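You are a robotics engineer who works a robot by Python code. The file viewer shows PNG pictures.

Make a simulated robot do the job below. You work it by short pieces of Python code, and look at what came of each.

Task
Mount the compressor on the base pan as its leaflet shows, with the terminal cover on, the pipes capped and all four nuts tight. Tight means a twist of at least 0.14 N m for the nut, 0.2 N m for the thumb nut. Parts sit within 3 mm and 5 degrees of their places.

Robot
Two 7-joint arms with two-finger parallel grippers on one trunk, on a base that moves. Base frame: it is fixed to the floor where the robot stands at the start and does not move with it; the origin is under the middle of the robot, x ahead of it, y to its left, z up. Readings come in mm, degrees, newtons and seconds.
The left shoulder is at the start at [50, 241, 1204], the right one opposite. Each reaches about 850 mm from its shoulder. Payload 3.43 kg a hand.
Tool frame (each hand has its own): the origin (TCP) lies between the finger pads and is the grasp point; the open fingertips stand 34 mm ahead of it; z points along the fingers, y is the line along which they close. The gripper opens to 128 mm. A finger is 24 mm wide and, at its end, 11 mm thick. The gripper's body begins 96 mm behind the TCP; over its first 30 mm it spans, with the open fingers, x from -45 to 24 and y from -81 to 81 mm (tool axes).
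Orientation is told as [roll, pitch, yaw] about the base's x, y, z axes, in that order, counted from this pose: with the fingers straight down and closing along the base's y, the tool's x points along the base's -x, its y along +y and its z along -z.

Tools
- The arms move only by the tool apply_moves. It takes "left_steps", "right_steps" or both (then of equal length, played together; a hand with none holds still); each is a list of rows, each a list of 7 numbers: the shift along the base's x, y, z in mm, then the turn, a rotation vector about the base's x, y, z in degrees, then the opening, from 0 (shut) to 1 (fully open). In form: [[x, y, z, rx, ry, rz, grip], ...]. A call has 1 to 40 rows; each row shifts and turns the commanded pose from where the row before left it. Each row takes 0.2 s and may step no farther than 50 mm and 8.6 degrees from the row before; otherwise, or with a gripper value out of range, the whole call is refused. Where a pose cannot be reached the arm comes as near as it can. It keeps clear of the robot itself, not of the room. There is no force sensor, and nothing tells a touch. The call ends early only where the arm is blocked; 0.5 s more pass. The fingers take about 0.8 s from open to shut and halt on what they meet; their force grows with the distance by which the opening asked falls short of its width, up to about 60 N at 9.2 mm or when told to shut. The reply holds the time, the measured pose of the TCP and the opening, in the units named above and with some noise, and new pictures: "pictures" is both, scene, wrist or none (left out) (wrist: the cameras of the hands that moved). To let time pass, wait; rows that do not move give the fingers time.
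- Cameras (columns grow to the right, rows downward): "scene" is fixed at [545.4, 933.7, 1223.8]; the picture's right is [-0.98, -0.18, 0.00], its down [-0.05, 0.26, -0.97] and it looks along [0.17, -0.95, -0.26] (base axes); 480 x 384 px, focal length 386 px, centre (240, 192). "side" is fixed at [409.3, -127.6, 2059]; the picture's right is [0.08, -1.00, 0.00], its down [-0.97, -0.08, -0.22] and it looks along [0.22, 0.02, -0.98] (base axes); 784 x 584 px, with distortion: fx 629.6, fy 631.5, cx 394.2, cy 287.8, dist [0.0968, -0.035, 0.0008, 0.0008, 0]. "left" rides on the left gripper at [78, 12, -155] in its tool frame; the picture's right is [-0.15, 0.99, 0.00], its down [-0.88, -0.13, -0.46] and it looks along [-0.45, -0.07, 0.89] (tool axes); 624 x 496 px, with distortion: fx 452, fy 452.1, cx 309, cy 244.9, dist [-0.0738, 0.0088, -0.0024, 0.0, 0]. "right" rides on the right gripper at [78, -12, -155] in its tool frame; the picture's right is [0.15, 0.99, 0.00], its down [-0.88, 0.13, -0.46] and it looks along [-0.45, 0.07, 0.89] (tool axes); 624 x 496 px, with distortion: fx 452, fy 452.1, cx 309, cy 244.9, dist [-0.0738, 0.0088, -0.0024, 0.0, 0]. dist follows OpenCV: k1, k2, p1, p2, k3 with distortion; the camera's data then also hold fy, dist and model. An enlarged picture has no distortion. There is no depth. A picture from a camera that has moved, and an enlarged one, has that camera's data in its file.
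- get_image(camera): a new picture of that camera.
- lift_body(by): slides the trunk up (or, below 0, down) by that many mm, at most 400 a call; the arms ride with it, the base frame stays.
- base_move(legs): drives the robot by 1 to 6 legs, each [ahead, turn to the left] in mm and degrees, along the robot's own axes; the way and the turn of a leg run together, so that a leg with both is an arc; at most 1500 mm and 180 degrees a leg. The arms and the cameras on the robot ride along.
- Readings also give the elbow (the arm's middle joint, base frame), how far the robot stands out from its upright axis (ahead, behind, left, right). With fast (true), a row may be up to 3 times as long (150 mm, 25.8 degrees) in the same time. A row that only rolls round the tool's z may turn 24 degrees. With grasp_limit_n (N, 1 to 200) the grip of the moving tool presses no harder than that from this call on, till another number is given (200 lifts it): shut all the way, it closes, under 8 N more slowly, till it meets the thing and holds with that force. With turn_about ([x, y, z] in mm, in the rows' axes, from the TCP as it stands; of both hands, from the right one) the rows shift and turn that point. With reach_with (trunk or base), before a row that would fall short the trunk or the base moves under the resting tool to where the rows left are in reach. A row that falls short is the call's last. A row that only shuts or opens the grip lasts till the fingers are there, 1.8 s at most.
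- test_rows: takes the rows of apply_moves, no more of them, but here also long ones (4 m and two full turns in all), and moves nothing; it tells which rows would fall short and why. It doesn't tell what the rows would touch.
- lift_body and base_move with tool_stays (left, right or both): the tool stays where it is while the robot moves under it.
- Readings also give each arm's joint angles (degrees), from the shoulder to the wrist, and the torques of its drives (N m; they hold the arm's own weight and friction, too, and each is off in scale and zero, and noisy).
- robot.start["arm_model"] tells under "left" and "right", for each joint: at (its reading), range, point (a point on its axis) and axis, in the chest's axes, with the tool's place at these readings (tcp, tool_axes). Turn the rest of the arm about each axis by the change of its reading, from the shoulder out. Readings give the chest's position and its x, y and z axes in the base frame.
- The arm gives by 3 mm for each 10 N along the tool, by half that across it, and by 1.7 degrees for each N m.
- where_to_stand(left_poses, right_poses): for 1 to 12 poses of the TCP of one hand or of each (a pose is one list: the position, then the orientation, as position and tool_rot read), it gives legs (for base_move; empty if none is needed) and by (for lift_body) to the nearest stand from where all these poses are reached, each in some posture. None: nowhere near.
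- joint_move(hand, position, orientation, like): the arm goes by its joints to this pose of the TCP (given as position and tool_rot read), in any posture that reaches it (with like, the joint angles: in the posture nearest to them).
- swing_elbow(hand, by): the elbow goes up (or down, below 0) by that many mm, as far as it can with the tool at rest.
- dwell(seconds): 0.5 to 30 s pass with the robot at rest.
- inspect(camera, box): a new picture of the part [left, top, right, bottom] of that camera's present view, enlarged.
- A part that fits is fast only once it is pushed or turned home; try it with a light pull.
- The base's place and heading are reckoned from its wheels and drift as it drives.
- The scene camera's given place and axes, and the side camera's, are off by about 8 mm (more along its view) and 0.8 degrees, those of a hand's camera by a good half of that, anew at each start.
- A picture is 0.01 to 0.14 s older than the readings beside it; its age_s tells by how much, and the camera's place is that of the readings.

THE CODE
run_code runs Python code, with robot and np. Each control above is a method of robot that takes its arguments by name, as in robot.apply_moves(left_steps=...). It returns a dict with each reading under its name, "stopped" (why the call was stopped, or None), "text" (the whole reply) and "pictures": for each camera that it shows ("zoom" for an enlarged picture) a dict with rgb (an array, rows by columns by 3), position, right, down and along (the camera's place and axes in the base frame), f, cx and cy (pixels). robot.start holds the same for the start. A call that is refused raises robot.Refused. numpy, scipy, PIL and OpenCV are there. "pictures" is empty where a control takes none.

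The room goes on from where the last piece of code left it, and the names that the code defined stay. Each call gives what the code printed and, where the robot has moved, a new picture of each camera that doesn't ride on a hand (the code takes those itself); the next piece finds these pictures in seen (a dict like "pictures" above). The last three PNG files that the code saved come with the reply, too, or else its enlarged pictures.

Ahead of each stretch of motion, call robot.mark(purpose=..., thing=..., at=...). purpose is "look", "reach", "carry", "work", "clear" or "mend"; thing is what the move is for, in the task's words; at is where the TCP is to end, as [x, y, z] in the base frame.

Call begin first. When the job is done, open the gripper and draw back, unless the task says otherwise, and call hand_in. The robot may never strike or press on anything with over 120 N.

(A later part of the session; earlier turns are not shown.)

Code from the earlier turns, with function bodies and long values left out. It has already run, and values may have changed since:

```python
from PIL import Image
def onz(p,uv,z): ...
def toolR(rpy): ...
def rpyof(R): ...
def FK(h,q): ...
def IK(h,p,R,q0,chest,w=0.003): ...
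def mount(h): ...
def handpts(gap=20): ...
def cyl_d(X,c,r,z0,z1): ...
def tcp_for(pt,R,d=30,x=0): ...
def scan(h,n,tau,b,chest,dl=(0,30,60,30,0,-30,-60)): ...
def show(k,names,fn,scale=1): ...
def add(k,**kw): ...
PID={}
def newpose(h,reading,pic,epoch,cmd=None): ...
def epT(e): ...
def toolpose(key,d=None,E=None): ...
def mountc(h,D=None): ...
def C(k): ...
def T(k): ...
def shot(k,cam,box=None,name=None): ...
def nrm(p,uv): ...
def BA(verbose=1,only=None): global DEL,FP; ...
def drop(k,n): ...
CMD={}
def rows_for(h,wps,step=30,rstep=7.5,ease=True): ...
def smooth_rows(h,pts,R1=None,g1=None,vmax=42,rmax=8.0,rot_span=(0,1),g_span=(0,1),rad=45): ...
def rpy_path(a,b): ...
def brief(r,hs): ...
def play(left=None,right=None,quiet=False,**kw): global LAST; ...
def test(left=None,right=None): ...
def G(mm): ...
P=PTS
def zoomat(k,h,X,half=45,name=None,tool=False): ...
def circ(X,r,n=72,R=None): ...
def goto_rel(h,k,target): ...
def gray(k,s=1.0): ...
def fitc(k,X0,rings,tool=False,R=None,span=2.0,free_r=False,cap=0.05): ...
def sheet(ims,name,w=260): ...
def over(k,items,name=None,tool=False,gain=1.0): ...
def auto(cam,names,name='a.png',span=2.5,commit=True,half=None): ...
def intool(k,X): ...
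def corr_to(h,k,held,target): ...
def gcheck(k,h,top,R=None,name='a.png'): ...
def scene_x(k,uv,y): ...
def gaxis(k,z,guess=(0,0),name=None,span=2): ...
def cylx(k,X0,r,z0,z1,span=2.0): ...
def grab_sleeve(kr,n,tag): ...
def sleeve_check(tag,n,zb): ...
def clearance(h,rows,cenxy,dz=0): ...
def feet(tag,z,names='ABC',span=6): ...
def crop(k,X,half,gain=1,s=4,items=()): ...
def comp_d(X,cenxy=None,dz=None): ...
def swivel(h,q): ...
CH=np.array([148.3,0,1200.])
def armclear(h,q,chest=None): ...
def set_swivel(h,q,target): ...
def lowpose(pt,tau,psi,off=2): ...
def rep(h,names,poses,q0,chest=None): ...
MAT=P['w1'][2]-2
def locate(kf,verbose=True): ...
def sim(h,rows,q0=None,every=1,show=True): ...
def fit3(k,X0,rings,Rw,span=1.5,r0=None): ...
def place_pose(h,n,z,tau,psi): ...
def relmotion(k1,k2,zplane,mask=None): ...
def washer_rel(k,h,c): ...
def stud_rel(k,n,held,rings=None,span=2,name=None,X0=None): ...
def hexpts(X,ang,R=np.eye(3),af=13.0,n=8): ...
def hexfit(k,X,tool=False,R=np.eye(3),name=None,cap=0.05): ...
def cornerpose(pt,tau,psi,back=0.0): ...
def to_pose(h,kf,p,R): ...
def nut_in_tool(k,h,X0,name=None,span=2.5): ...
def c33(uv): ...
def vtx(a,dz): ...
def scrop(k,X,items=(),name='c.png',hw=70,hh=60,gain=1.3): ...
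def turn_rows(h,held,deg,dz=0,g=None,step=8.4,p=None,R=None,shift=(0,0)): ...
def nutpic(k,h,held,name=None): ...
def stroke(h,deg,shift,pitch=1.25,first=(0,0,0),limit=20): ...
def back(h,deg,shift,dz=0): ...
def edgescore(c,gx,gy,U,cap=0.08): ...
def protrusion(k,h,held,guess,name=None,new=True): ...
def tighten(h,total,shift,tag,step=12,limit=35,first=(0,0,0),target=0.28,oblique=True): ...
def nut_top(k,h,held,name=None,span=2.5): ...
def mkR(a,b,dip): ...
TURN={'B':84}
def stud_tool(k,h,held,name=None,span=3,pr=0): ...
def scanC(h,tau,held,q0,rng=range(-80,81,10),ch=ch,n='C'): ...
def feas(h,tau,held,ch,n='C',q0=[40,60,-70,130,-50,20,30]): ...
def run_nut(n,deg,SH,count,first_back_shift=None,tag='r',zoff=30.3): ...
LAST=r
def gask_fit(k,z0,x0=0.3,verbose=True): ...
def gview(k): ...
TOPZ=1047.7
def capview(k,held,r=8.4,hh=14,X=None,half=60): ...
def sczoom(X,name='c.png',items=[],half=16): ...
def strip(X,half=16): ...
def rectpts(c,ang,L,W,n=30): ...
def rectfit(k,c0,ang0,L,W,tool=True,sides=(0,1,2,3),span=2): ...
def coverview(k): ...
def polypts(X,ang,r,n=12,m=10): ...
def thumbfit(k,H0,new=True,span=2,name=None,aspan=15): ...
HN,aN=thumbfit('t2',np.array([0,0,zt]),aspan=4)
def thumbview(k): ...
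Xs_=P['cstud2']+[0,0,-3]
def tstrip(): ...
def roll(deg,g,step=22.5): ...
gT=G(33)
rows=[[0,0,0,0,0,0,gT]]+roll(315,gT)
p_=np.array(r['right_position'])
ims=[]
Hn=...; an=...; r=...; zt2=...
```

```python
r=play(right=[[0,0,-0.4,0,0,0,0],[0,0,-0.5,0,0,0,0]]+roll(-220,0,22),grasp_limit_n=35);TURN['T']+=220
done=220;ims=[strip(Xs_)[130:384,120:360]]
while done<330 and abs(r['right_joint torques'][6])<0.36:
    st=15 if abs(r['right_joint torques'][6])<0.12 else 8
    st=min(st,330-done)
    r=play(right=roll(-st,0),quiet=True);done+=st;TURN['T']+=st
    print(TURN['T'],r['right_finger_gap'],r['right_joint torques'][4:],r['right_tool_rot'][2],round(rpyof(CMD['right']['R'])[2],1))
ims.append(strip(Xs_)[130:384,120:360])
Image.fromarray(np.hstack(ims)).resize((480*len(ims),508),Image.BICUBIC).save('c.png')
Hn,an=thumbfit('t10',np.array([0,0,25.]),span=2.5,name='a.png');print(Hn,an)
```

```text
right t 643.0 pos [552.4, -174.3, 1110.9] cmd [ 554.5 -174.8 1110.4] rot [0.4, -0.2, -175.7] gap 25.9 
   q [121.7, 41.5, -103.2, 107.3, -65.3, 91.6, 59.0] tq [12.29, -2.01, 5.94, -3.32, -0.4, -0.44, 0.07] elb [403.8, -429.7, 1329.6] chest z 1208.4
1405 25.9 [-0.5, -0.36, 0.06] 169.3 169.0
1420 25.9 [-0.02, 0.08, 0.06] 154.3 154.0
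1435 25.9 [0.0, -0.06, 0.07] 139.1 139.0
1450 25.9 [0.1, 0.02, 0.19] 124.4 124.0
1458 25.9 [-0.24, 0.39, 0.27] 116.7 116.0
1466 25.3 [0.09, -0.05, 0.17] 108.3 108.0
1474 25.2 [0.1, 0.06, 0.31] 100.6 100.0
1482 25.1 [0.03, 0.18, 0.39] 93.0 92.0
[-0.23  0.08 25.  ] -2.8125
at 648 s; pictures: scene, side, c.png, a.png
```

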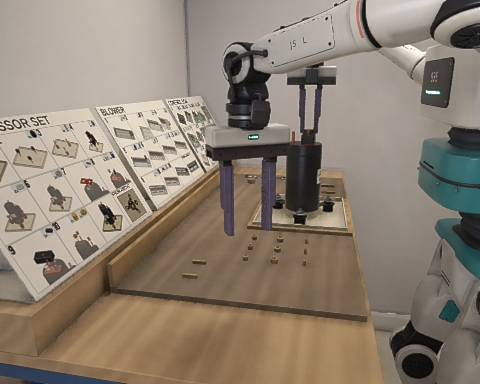

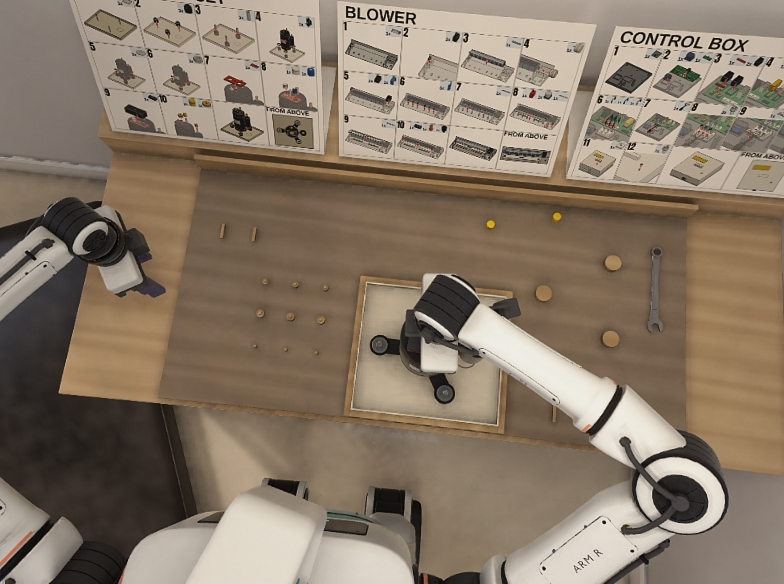

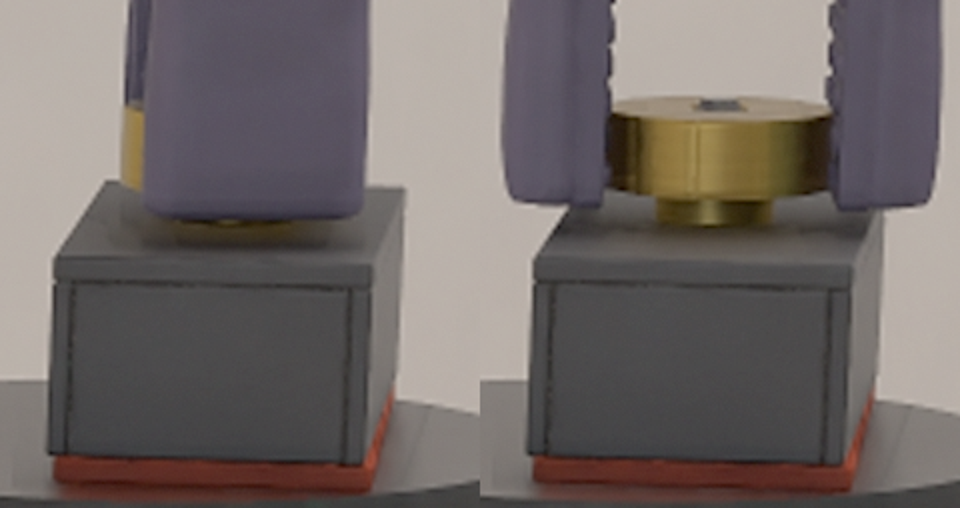

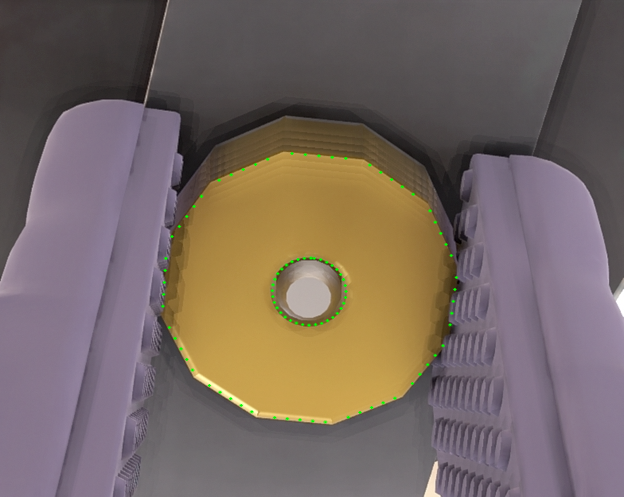

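```python
zoomat('t11','right',np.array([0,0,35.]),120,tool=True)
Xv,av=rectfit('t11',[553.0,-175.1,1072.2],88,71.4,35.3,tool=False,sides=(0,1,2,3),span=3);print(Xv,av,'hand yaw',LAST['right_tool_rot'])
over('t11',[rectpts(Xv,av,71.4,35.3).reshape(-1,3)],'a.png',gain=1.4)
zoomat('ys','side',(P['y1']+P['y2'])/2,49)
over('ys',[circ(P['y1'],7.7),circ(P['y2'],7.7)],'b.png',gain=1.3)
zoomat('ys2','scene',(P['y1']+P['y2'])/2,28)
over('ys2',[circ(P['y1'],7.7),circ(P['y2'],7.7)],'c.png',gain=1.3);
```

```text
[ 552.67 -179.04 1072.2 ] 87.0625 hand yaw [0.1, -0.4, 93.0]
at 648 s; pictures: a.png, b.png, c.png
```

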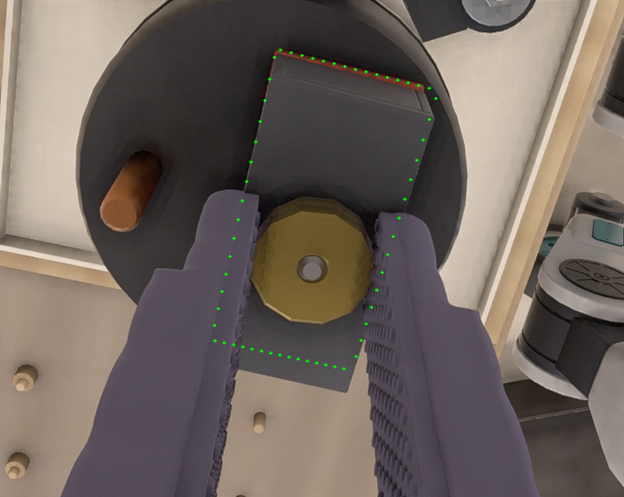

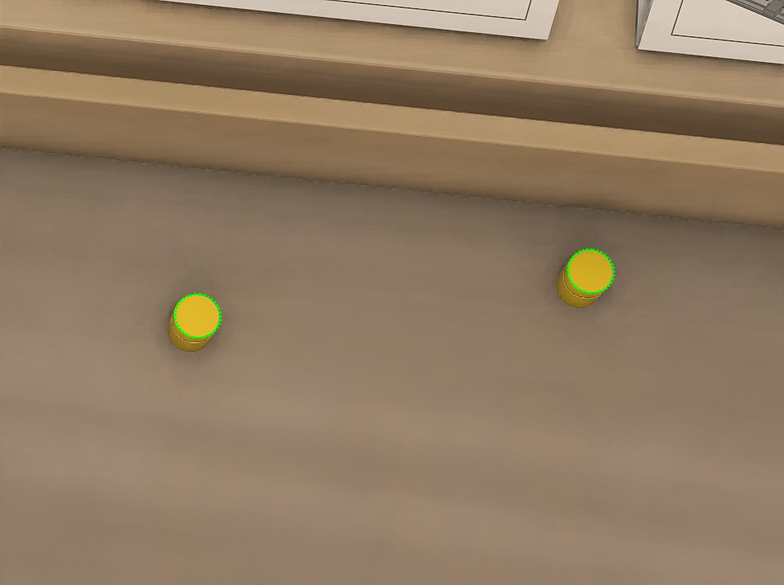

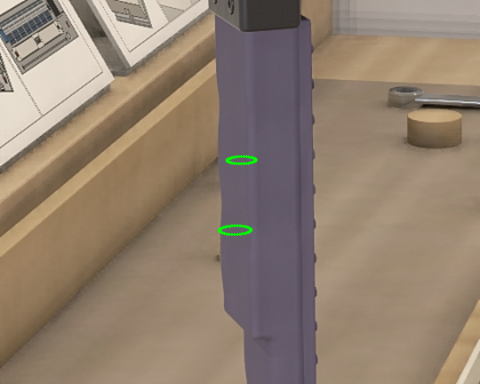

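```python
P['pipe12']=np.array([596.3,-176.7,1079.1]);P['pipe22']=np.array([561.7,-255.6,1056.9])
_cd=comp_d
def comp_d(X,cenxy=None,dz=None):
    return np.minimum(_cd(X),np.minimum(cyl_d(X,P['cstud2'][:2],14,1070,1087),np.min([cyl_d(X,P['cstud2'][:2]+[0,y],20,1047,1072.5) for y in(-22,-11,0,11,22)],0)))
CMD['right']['p']=np.array([552.8,-174.6,1110.8])
def cap_pose(n,tau,psi,h=3.2,b=3.5):
    return cornerpose([*P[n][:2],MAT+h],tau,psi,back=b)
pY,RY=cap_pose('y1',18,-184);print(pY,RY.T@(P['y1']-pY))
p=CMD['right']['p'];g0=CMD['right']['g'];CMD['right']['g']=gT
a=rpyof(CMD['right']['R']);a[2]-=360;print(a)
rr=smooth_rows('right',[p+[0,0,45],[690,-240,1140],[800,-285,990],pY+[-4,0,36]],rpy_path(a,[0,18,-184]),g1=G(27),rot_span=(0.1,0.85),g_span=(.3,.7),rad=60);CMD['right']['g']=g0
r2=rr+[[2,0,-18,0,0,0,G(27)]]*2
q,o=sim('right',r2);test(right=r2)
ch=np.array([CH[0],CH[1],1205.]);print((FK('right',q)[2]+ch)[[3,5]])
for tau in(26,30):
    p2,R2=cap_pose('y2',tau,-195);q2,e=IK('right',p2,R2,q,ch,w=0.02);print(tau,q2.round(),e,armclear('right',q2,ch),np.linalg.norm(p2-236*R2[:,2]-ch-[50,-241,0]))
```

```text
[ 828.47 -290.59  869.23] [-3.56 -0.   22.76]
[   0.    0. -268.]
ik err max 0.0 
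 arm [231 248 252 252 253 247 234 214 194 179 164 145 128 113 101  90  77] 
 hand [  9  25  29  41  59  79 100 121 125 128 130 132 135 138 138 135 131] 
 end q [  88.   25. -114.   46.  -82.   54.   26.] swivel 23
right_steps every row is in reach
[[ 479.72 -357.69 1185.08]
 [ 755.71 -285.45 1090.08]]
26 [  85.   32. -113.   36.  -81.   47.   23.] 0.0033394368322098426 109.81828126634758 592.0728886807641
30 [  87.   35. -117.   46.  -88.   41.   33.] 0.004799225404640006 112.39079496926286 577.3219414252166
at 648 s; pictures: scene, side
```

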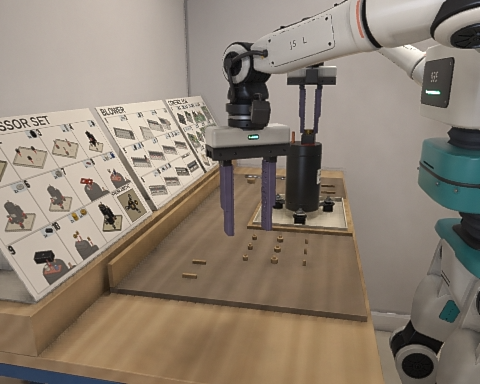

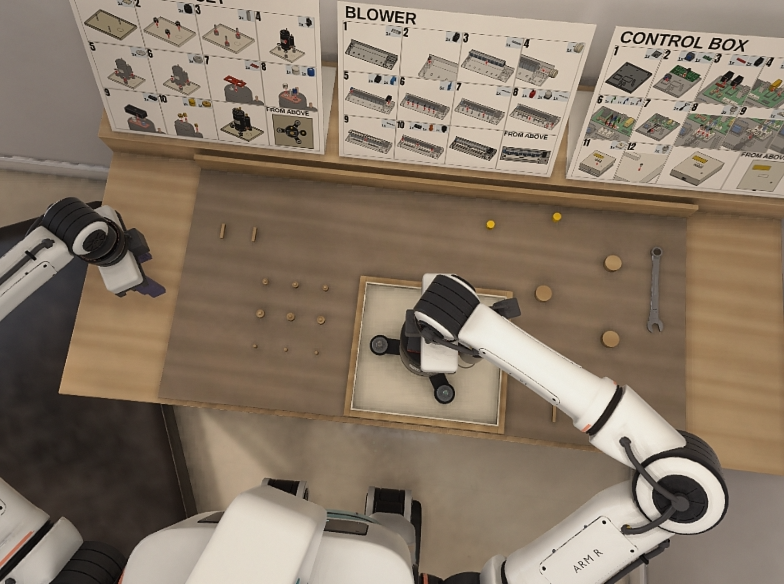

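```python
robot.mark(purpose='clear',thing='thumb nut',at=[float(x) for x in p+[0,0,45]])
play(right=[[0,0,0,0,0,0,gT]],quiet=True)
robot.mark(purpose='reach',thing='yellow cap',at=[float(x) for x in pY])
r=play(right=rr)
zoomat('y0','right',P['y1'],45)
X=fitc('y0',P['y1'],[(0,7.6)],span=3,cap=0.1,free_r=True);print(X,toolpose(PID['y0'])[0])
over('y0',[circ(X[0],7.6+X[1]),circ(X[0]-[0,0,15.5],7.6+X[1])],'a.png');
zoomat('ts','side',P['cstud2']+[0,-25,-25],49,'b.png');sczoom(Xs_)
```

```text
right t 651.9 pos [823.9, -290.4, 904.0] cmd [ 824.5 -290.6  905.2] rot [0.1, 17.8, 176.3] gap 27.3 
   q [91.3, 28.0, -112.2, 51.0, -83.7, 58.1, 28.0] tq [18.33, -0.18, 4.55, -1.84, -0.23, -0.39, 0.01] elb [475.6, -370.5, 1205.8] chest z 1207.8
(array([ 831.36, -288.57,  846.49]), np.float64(0.16874999999999996), np.float64(0.9449432437881558)) [ 823.55 -289.85  903.49]
at 652 s; pictures: scene, side, a.png, b.png, c.png
```

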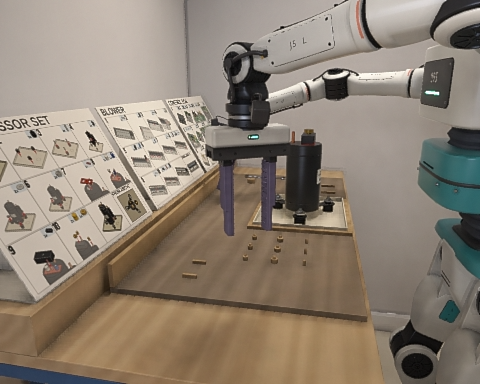

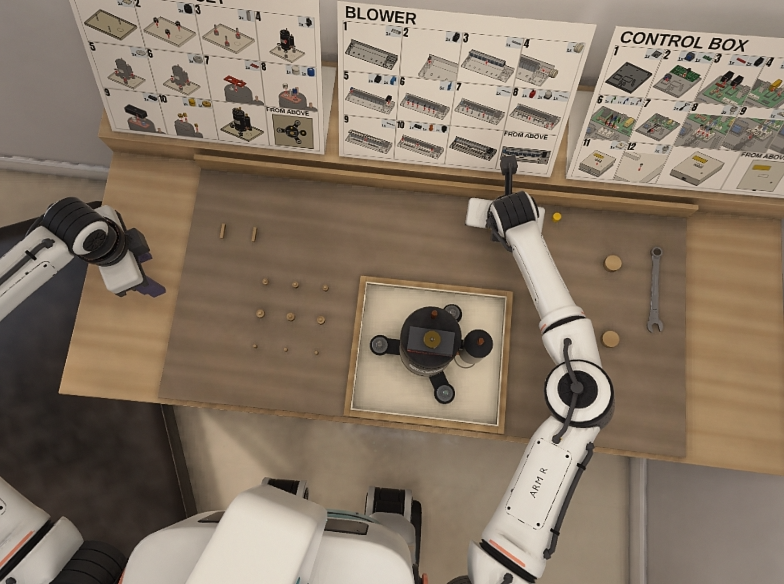

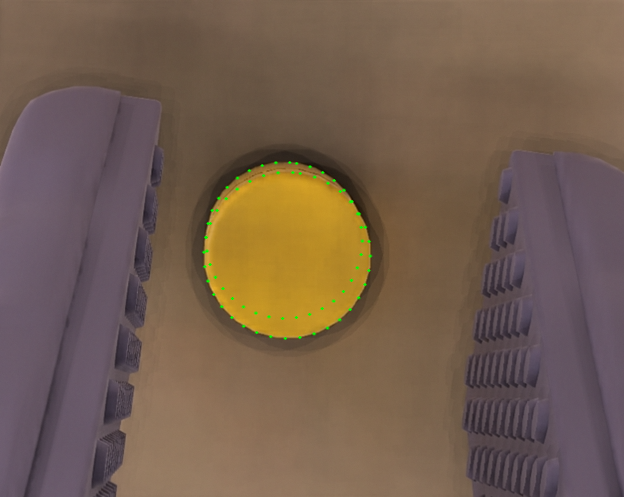

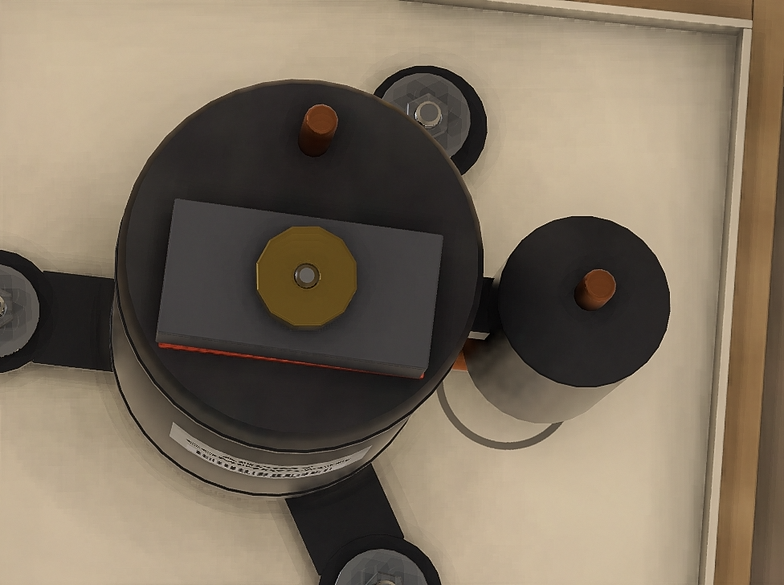

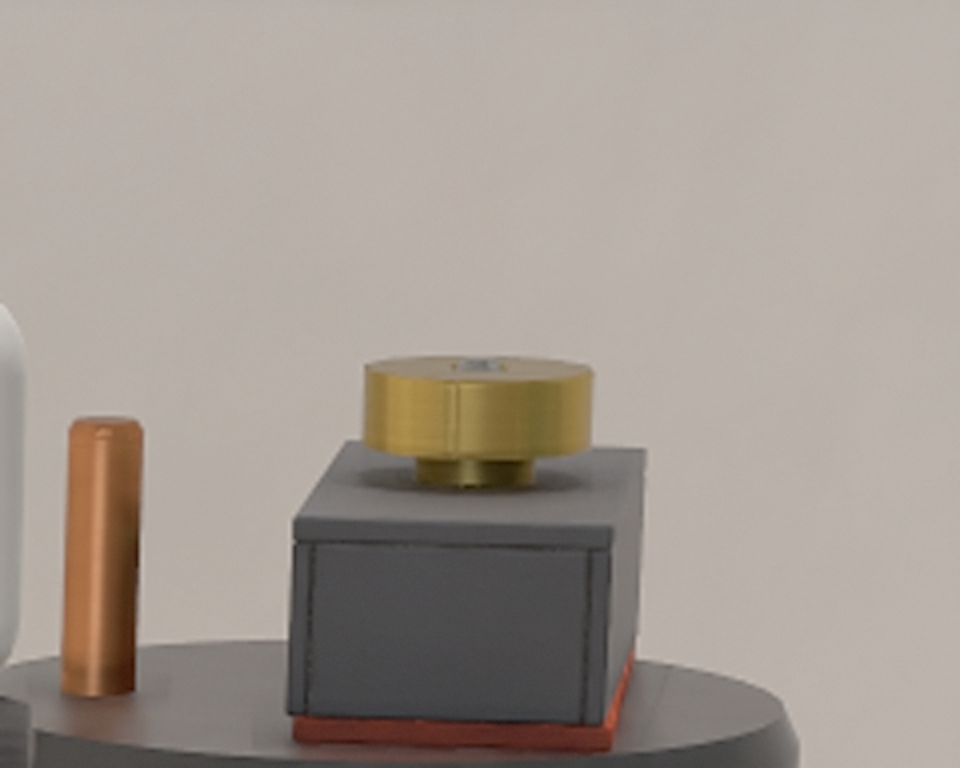

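```python
c=C('ts');cs=np.array([onz(c,uv,1072.3) for uv in[(174.5,199),(443,235),(429,370),(157.5,334)]])
print('cover yaw',np.degrees(np.arctan2(*((cs[0]+cs[3]-cs[1]-cs[2]))[1::-1])),cs.mean(0))
S=fitc('ts',P['cstud2'],[(0,2.1)],span=1.5,cap=.1);Q1=fitc('ts',P['pipe12'],[(0,3.7)],span=1.5,cap=.1);Q2=fitc('ts',P['pipe22'],[(0,3.7)],span=1.5,cap=.1)
print(S,Q1-S,Q2-S,'stud->pipe1 +90:',np.degrees(np.arctan2(*(Q1-S)[1::-1]))+90,'C->B',np.degrees(np.arctan2(*(P['B']-P['C'])[1::-1]))+90)
pa=toolpose(PID['y0'])[0];tg=CMD['right']['p']+(pY+(X[0]-P['y1'])-pa);tg[2]=pY[2]+0.6
r=play(right=rows_for('right',[(tg+[-1,0,12],None,G(27),14),(tg,None,G(27),6)]))
r=play(right=[[0]*7],grasp_limit_n=30)
zoomat('y1','right',X[0],45);p_,R_=toolpose(PID['y1']);p_[2]=(p_[2]*2+r['right_position'][2])/3
Rw=R_.T;h0=R_.T@(np.array([*X[0][:2],846.5])-p_)
HY=fitc('y1',h0,[(0,7.75)],tool=True,R=Rw,span=2.5,cap=0.1);print(HY,h0);RwY=Rw
over('y1',[circ(HY,7.75,R=Rw),circ(HY+Rw@[0,0,-15.5],7.75,R=Rw)],'a.png',tool=True);
```

```text
cover yaw 86.94595289115408 [ 552.55 -174.98 1072.3 ]
[ 553.02 -175.66 1087.3 ] [43.05 -1.75 -8.2 ] [  8.16 -80.17 -30.4 ] stud->pipe1 +90: 87.66919749268517 C->B 88.36171204611237
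right t 653.1 pos [828.7, -289.4, 868.9] cmd [ 828.6 -289.   869.8] rot [0.1, 17.9, 176.2] gap 27.3 
   q [86.9, 25.3, -111.8, 45.6, -83.6, 55.3, 26.0] tq [17.81, -0.41, 4.54, -1.95, -0.1, -0.34, -0.01] elb [478.6, -355.6, 1184.4] chest z 1207.8
right t 654.5 pos [828.8, -288.7, 869.8] cmd [ 828.6 -289.   869.8] rot [0.4, 17.9, 176.2] gap 14.1 
   q [86.9, 25.2, -112.0, 45.8, -83.9, 55.2, 26.4] tq [17.77, -0.41, 4.47, -2.05, -0.12, -0.3, -0.02] elb [478.6, -355.6, 1184.4] chest z 1207.8
[-3.93  0.12 22.79] [-4.66 -0.4  22.54]
at 655 s; pictures: scene, side, a.png
```

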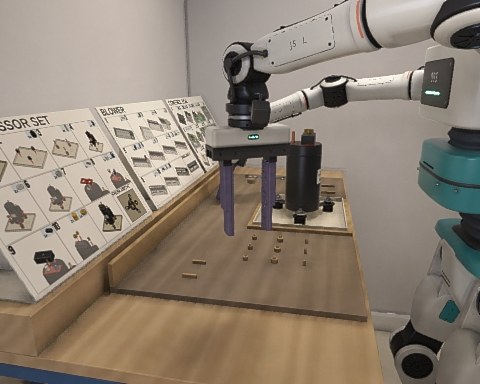

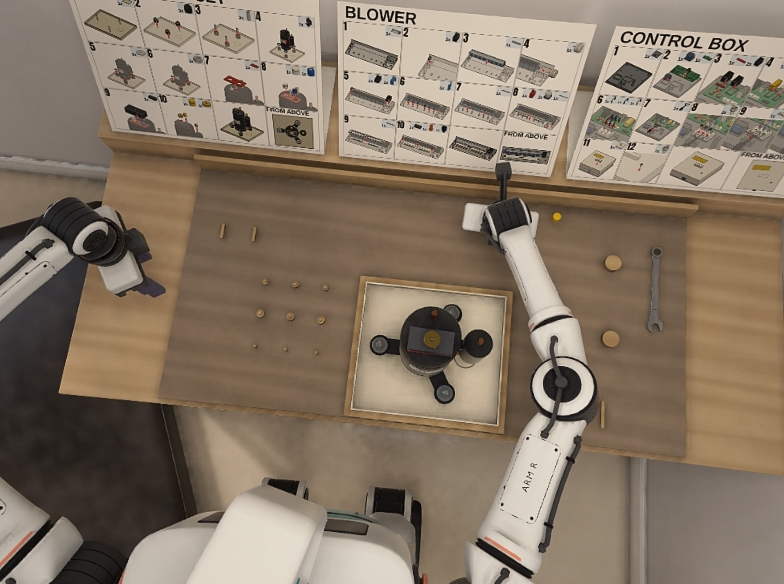

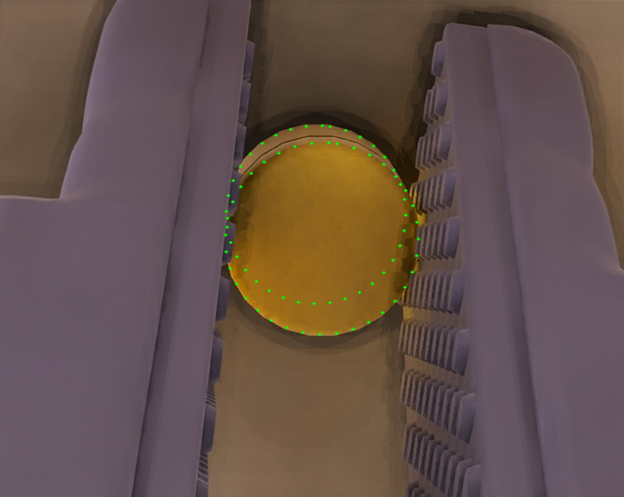

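```python
RT=toolR([0,18,-90]);pT=P['pipe12']+[0.8,0,9+15.5]-RT@HY;p=CMD['right']['p']
rr=smooth_rows('right',[p+[-15,0,110],[690,-230,1150],pT+[8,-3,32],pT],rpy_path([0,18,-184],[0,18,-90]),rot_span=(0.1,0.85),rad=70)
q,o=sim('right',rr);test(right=rr)
robot.mark(purpose='carry',thing='yellow cap',at=[float(x) for x in pT+[0,0,-19]])
r=play(right=rr)
def ycapview(k,pipe,Xsc):
    zoomat(k,'right',HY,45,tool=True)
    Hn=fitc(k,HY,[(0,7.75)],tool=True,R=RwY,span=1.5,cap=0.1);p_,R_=toolpose(PID[k]);w=p_+R_@(Hn+RwY@[0,0,-15.5]);print('held',Hn,'bottom',w,'axis',(R_@RwY)[:,2])
    zoomat(k+'w','right',HY+[0,-12*(pipe=='pipe12'),0],110,tool=True)
    it=[circ(w,7.75)]
    if pipe=='pipe12':
        Xt=fitc(k+'w',np.array([*P['cstud2'][:2],1087.3]),[(0,2.1),(-1.3,3.3)],span=3,cap=0.1);Q=Xt+[43.04,-1.73,-8.2];it+=[circ(Xt,2.1),circ(np.array([*Q[:2],TOPZ]),4.2)];print('pipe-held (by stud)',Q-w)
    return w,it
w,it=ycapview('y2','pipe12',None);over('y2w',it,'a.png',gain=1.4);over('y2',it,'b.png',gain=1.4)
sczoom(P['pipe12']+[-12,0,0],half=16)
```

```text
ik err max 0.0 
 arm [ 88 102 120 139 158 176 193 210 226 242 254 261 262 257 243 226] 
 hand [134 138 137 133 127 120 120 121 115 100  88  68  51  40  28  11] 
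 end q [112.  50. -93.  98. -62.  87. -39.] swivel 2
right_steps every row is in reach
right t 658.3 pos [596.1, -178.1, 1125.4] cmd [ 597.  -180.  1126.5] rot [0.4, 17.9, -89.4] gap 14.1 
   q [113.8, 49.2, -95.5, 98.4, -61.5, 86.3, -39.9] tq [12.07, -2.05, 6.27, -2.38, 0.23, -0.23, -0.01] elb [391.7, -465.6, 1292.8] chest z 1206.4
held [-4.02  0.08 22.76] bottom [ 596.68 -175.56 1087.43] axis [-0.  0.  1.]
pipe-held (by stud) [-0.92 -1.48 -8.33]
at 658 s; pictures: scene, side, a.png, b.png, c.png
```

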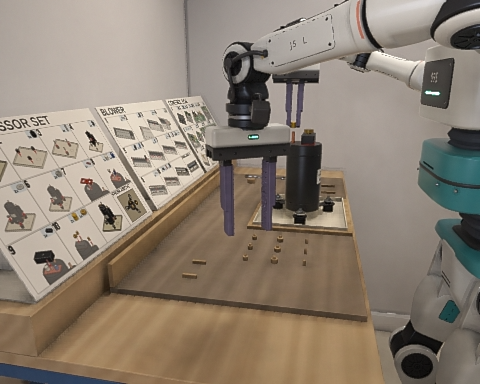

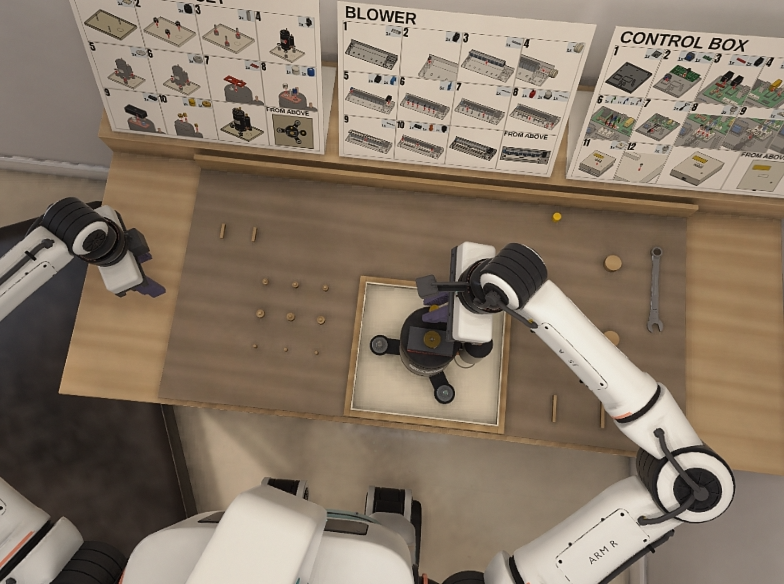

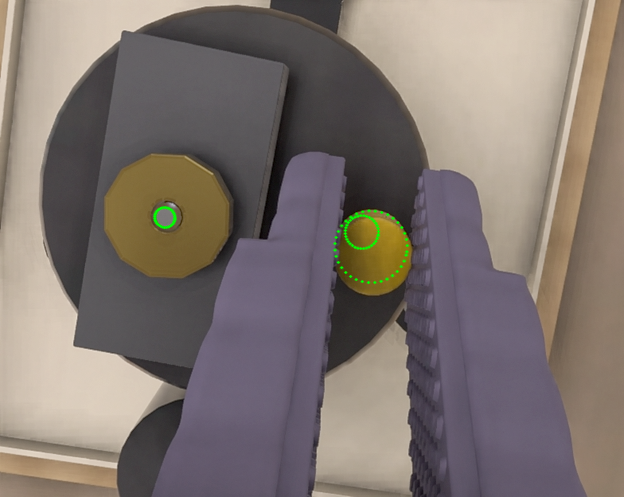

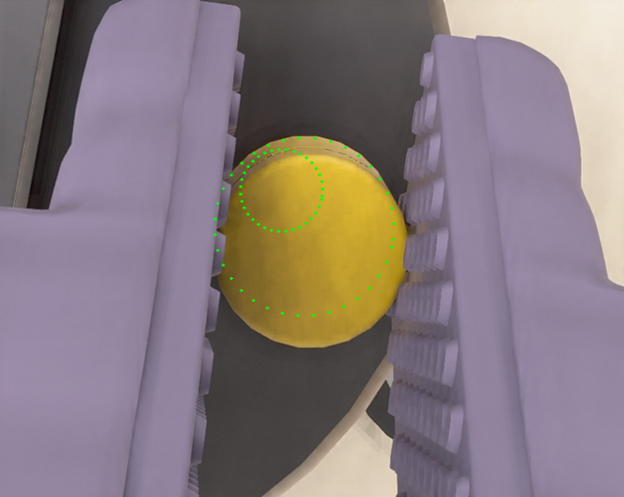

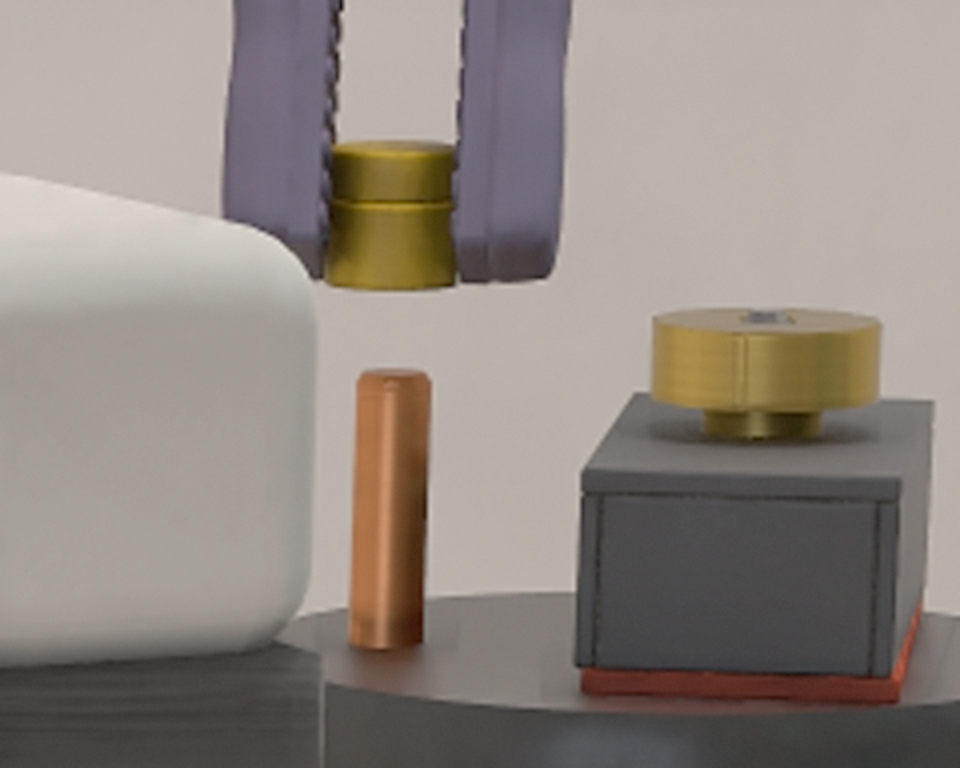

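```python
r=play(right=[[-0.8,-1.5,-4.5,0,0,0,0],[0,0,-4.2,0,0,0,0]])
w,it=ycapview('y3','pipe12',None);over('y3w',it,'a.png',gain=1.4)
sczoom(P['pipe12']+[-12,0,0],half=16)
```

```text
right t 659.0 pos [595.8, -181.1, 1118.0] cmd [ 596.2 -181.5 1117.8] rot [0.2, 17.7, -89.6] gap 14.1 
   q [112.9, 50.0, -95.8, 99.1, -62.2, 85.5, -40.2] tq [12.49, -1.86, 6.45, -1.68, 0.19, -0.29, 0.0] elb [389.0, -466.4, 1287.4] chest z 1206.4
held [-4.02  0.08 22.76] bottom [ 595.99 -178.28 1078.96] axis [0. 0. 1.]
pipe-held (by stud) [-0.47  1.57  0.14]
at 659 s; pictures: scene, side, a.png, c.png
```

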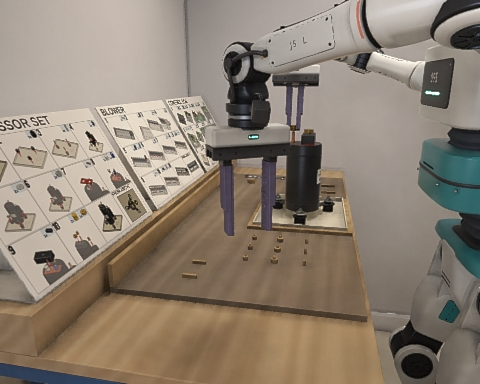

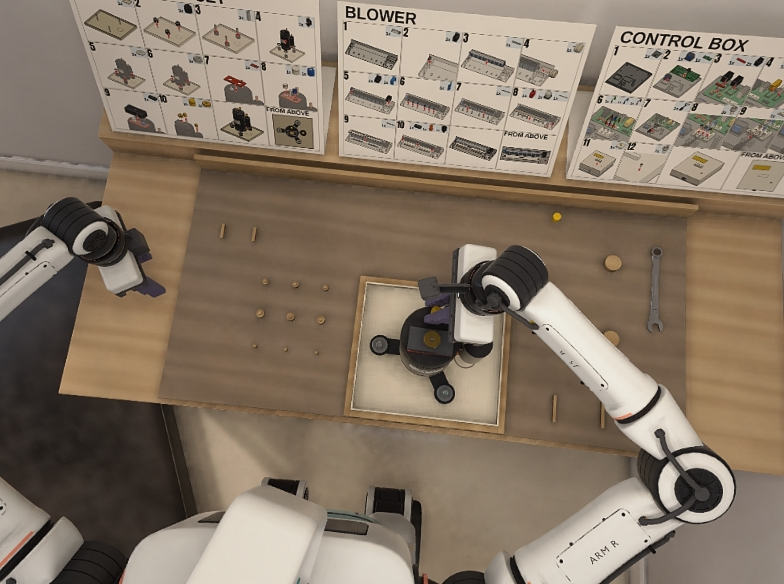

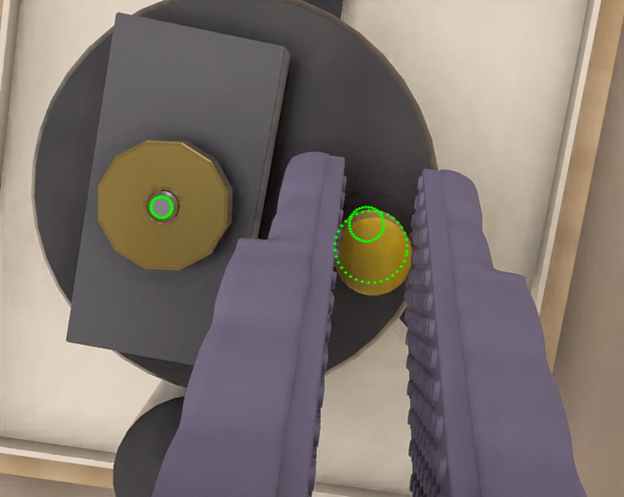

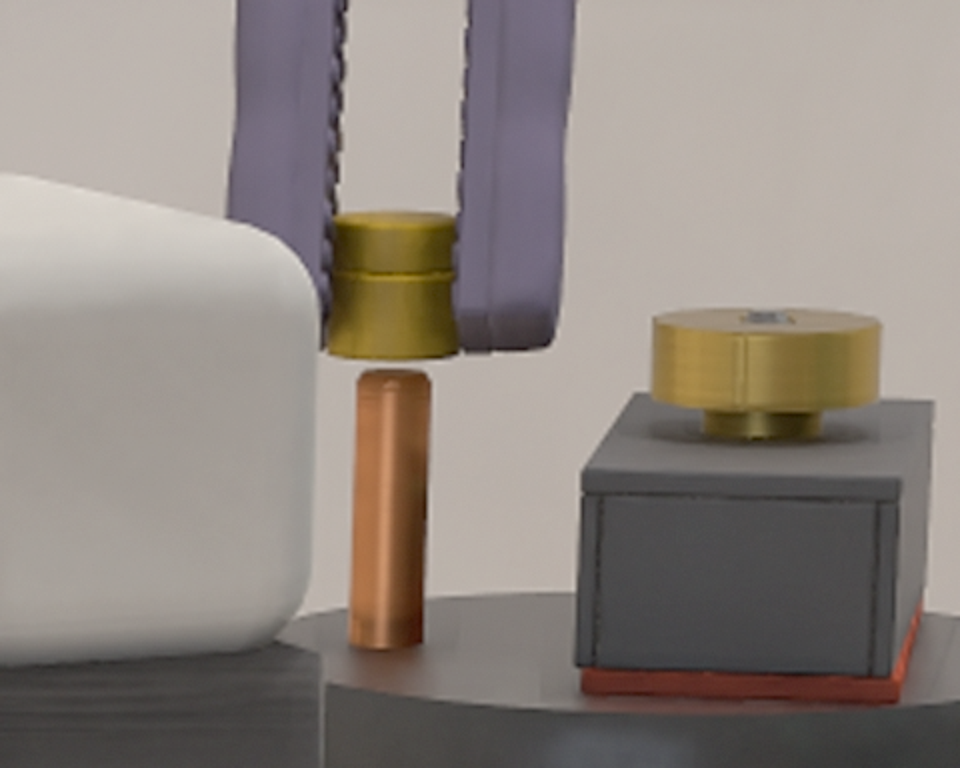

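```python
r=play(right=[[-0.25,1.15,-1.0,0,0,0,0]])
w,it=ycapview('y4','pipe12',None);over('y4w',it,'a.png',gain=1.4)
sczoom(P['pipe12']+[-12,0,0],half=16)
```

```text
right t 659.4 pos [595.0, -180.4, 1116.9] cmd [ 595.9 -180.4 1116.8] rot [0.2, 17.7, -89.5] gap 14.1 
   q [112.9, 49.9, -95.8, 99.2, -62.3, 85.4, -40.0] tq [12.22, -2.78, 6.49, -1.62, 0.23, -0.3, 0.01] elb [389.0, -466.4, 1287.4] chest z 1206.4
held [-4.02  0.05 22.75] bottom [ 596.19 -177.96 1077.48] axis [0. 0. 1.]
pipe-held (by stud) [-0.24  0.96  1.62]
at 659 s; pictures: scene, side, a.png, c.png
```

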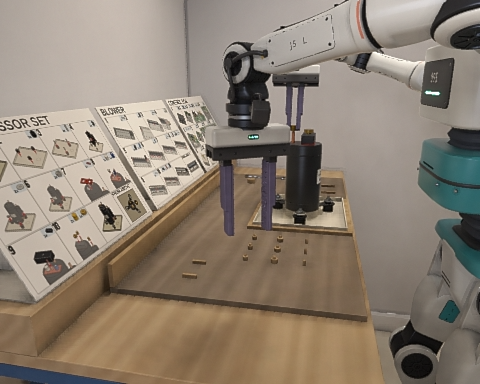

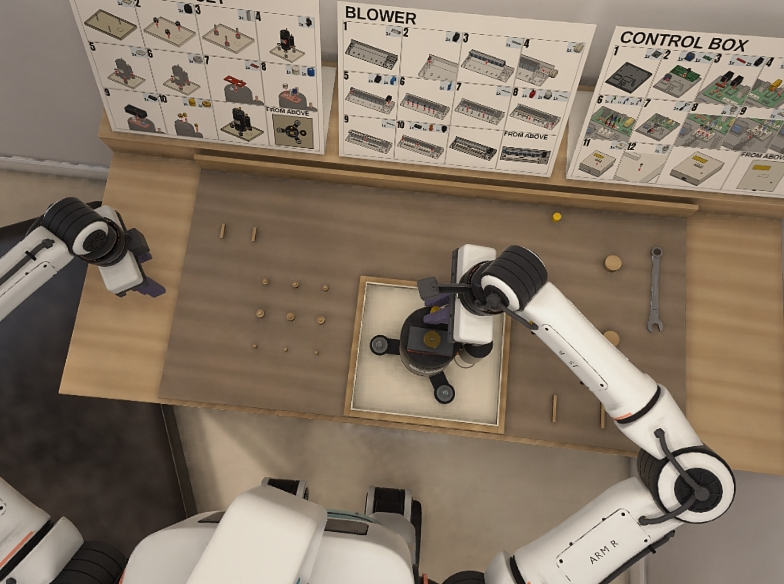

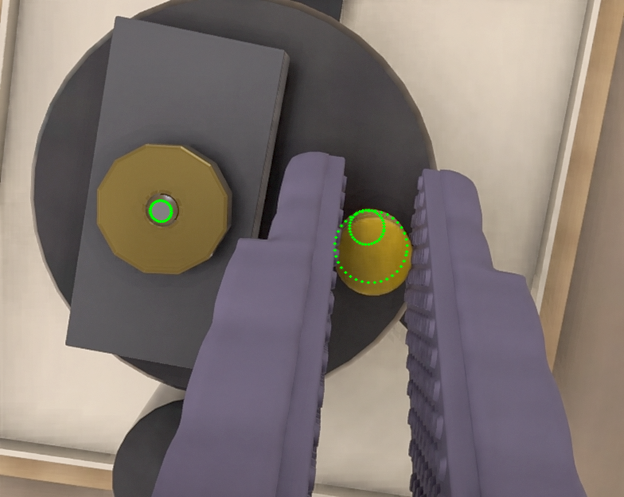

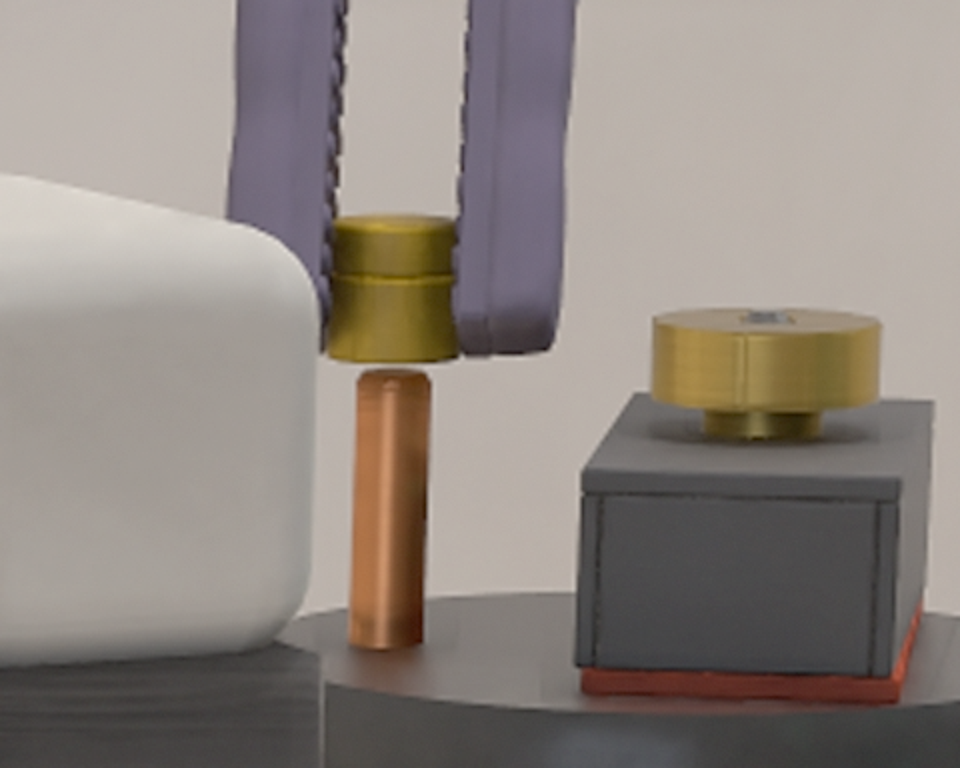

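```python
robot.mark(purpose='work',thing='yellow cap',at=[float(x) for x in CMD['right']['p']+[0,0,-12]])
r=play(right=[[-0.2,0.55,-1.2,0,0,0,0],[0,0,-2,0,0,0,0],[0,0,-2.5,0,0,0,0]])
Xp1=P['pipe12']+[-12,0,0]
def pstrip(X,box=(90,260,140,260)): return strip(X)[box[0]:box[1],box[2]:box[3]]
ims=[pstrip(Xp1)]
if r['right_joint torques'][0]>10.8:
    r=play(right=[[0,0,-3,0,0,0,0],[0,0,-3,0,0,0,0]]);ims.append(pstrip(Xp1))
Image.fromarray(np.hstack(ims)).resize((480*len(ims),680),Image.BICUBIC).save('c.png')
```

```text
right t 660.3 pos [595.9, -180.2, 1110.1] cmd [ 595.7 -179.8 1111.1] rot [0.4, 17.7, -89.4] gap 14.1 
   q [112.2, 50.0, -96.0, 99.7, -62.9, 84.7, -40.0] tq [11.81, -1.6, 6.53, -1.68, 0.27, -0.28, -0.04] elb [390.4, -468.5, 1285.5] chest z 1206.4
right t 661.0 pos [596.2, -179.1, 1105.9] cmd [ 595.7 -179.8 1105.1] rot [0.5, 17.8, -89.4] gap 14.1 
   q [111.8, 50.3, -96.1, 100.1, -63.3, 84.1, -40.0] tq [9.95, -1.79, 5.33, -1.01, 0.04, -0.18, 0.01] elb [391.6, -467.5, 1279.7] chest z 1206.5
at 661 s; pictures: scene, side, c.png
```

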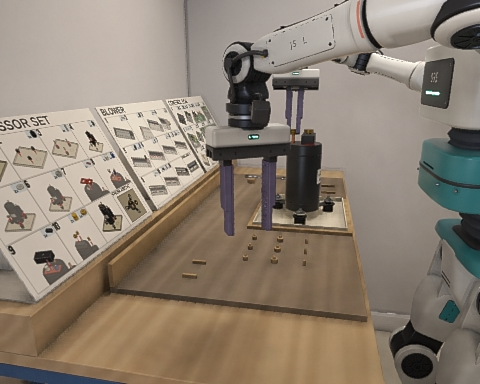

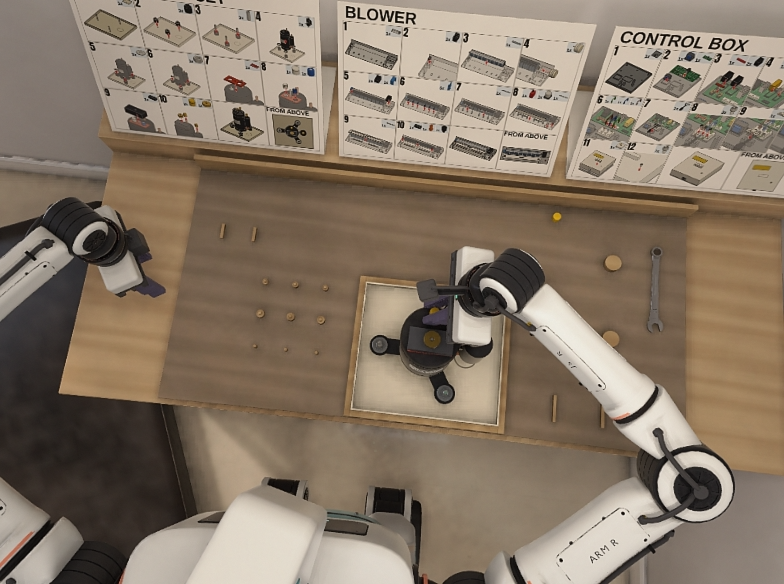

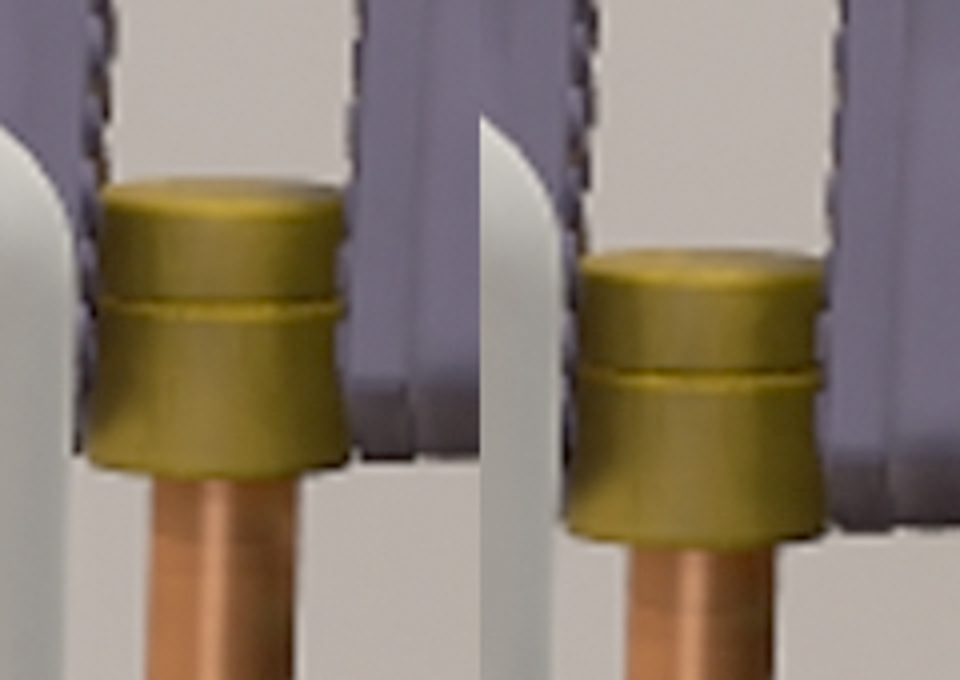

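```python
ims=[ims[-1]]
r=play(right=[[0,0,-2,0,0,0,0],[0,0,-2.5,0,0,0,0]]);ims.append(pstrip(Xp1))
r=play(right=[[0,0,-3,0,0,0,0]]);ims.append(pstrip(Xp1))
Image.fromarray(np.hstack(ims)).resize((480*len(ims),680),Image.BICUBIC).save('c.png')
w,it=ycapview('y5','pipe12',None);over('y5',it,'a.png',gain=1.4);
```

```text
right t 661.7 pos [595.4, -178.8, 1105.8] cmd [ 595.7 -179.8 1100.6] rot [0.7, 17.9, -89.5] gap 14.1 
   q [111.6, 50.4, -96.0, 100.2, -63.4, 83.9, -40.0] tq [8.1, -2.45, 3.69, -1.0, -0.17, -0.15, -0.04] elb [391.4, -467.8, 1282.3] chest z 1205.5
right t 662.0 pos [595.3, -178.9, 1105.8] cmd [ 595.7 -179.8 1097.6] rot [0.7, 17.9, -89.5] gap 14.1 
   q [111.5, 50.5, -96.0, 100.4, -63.5, 83.8, -40.0] tq [5.42, -2.67, 1.75, 0.31, -0.35, 0.11, -0.04] elb [391.4, -467.8, 1282.3] chest z 1205.5
held [-4.02  0.08 22.76] bottom [ 595.81 -176.26 1066.73] axis [-0.01 -0.    1.  ]
pipe-held (by stud) [-0.1   0.06 12.37]
at 662 s; pictures: scene, side, c.png, a.png
```

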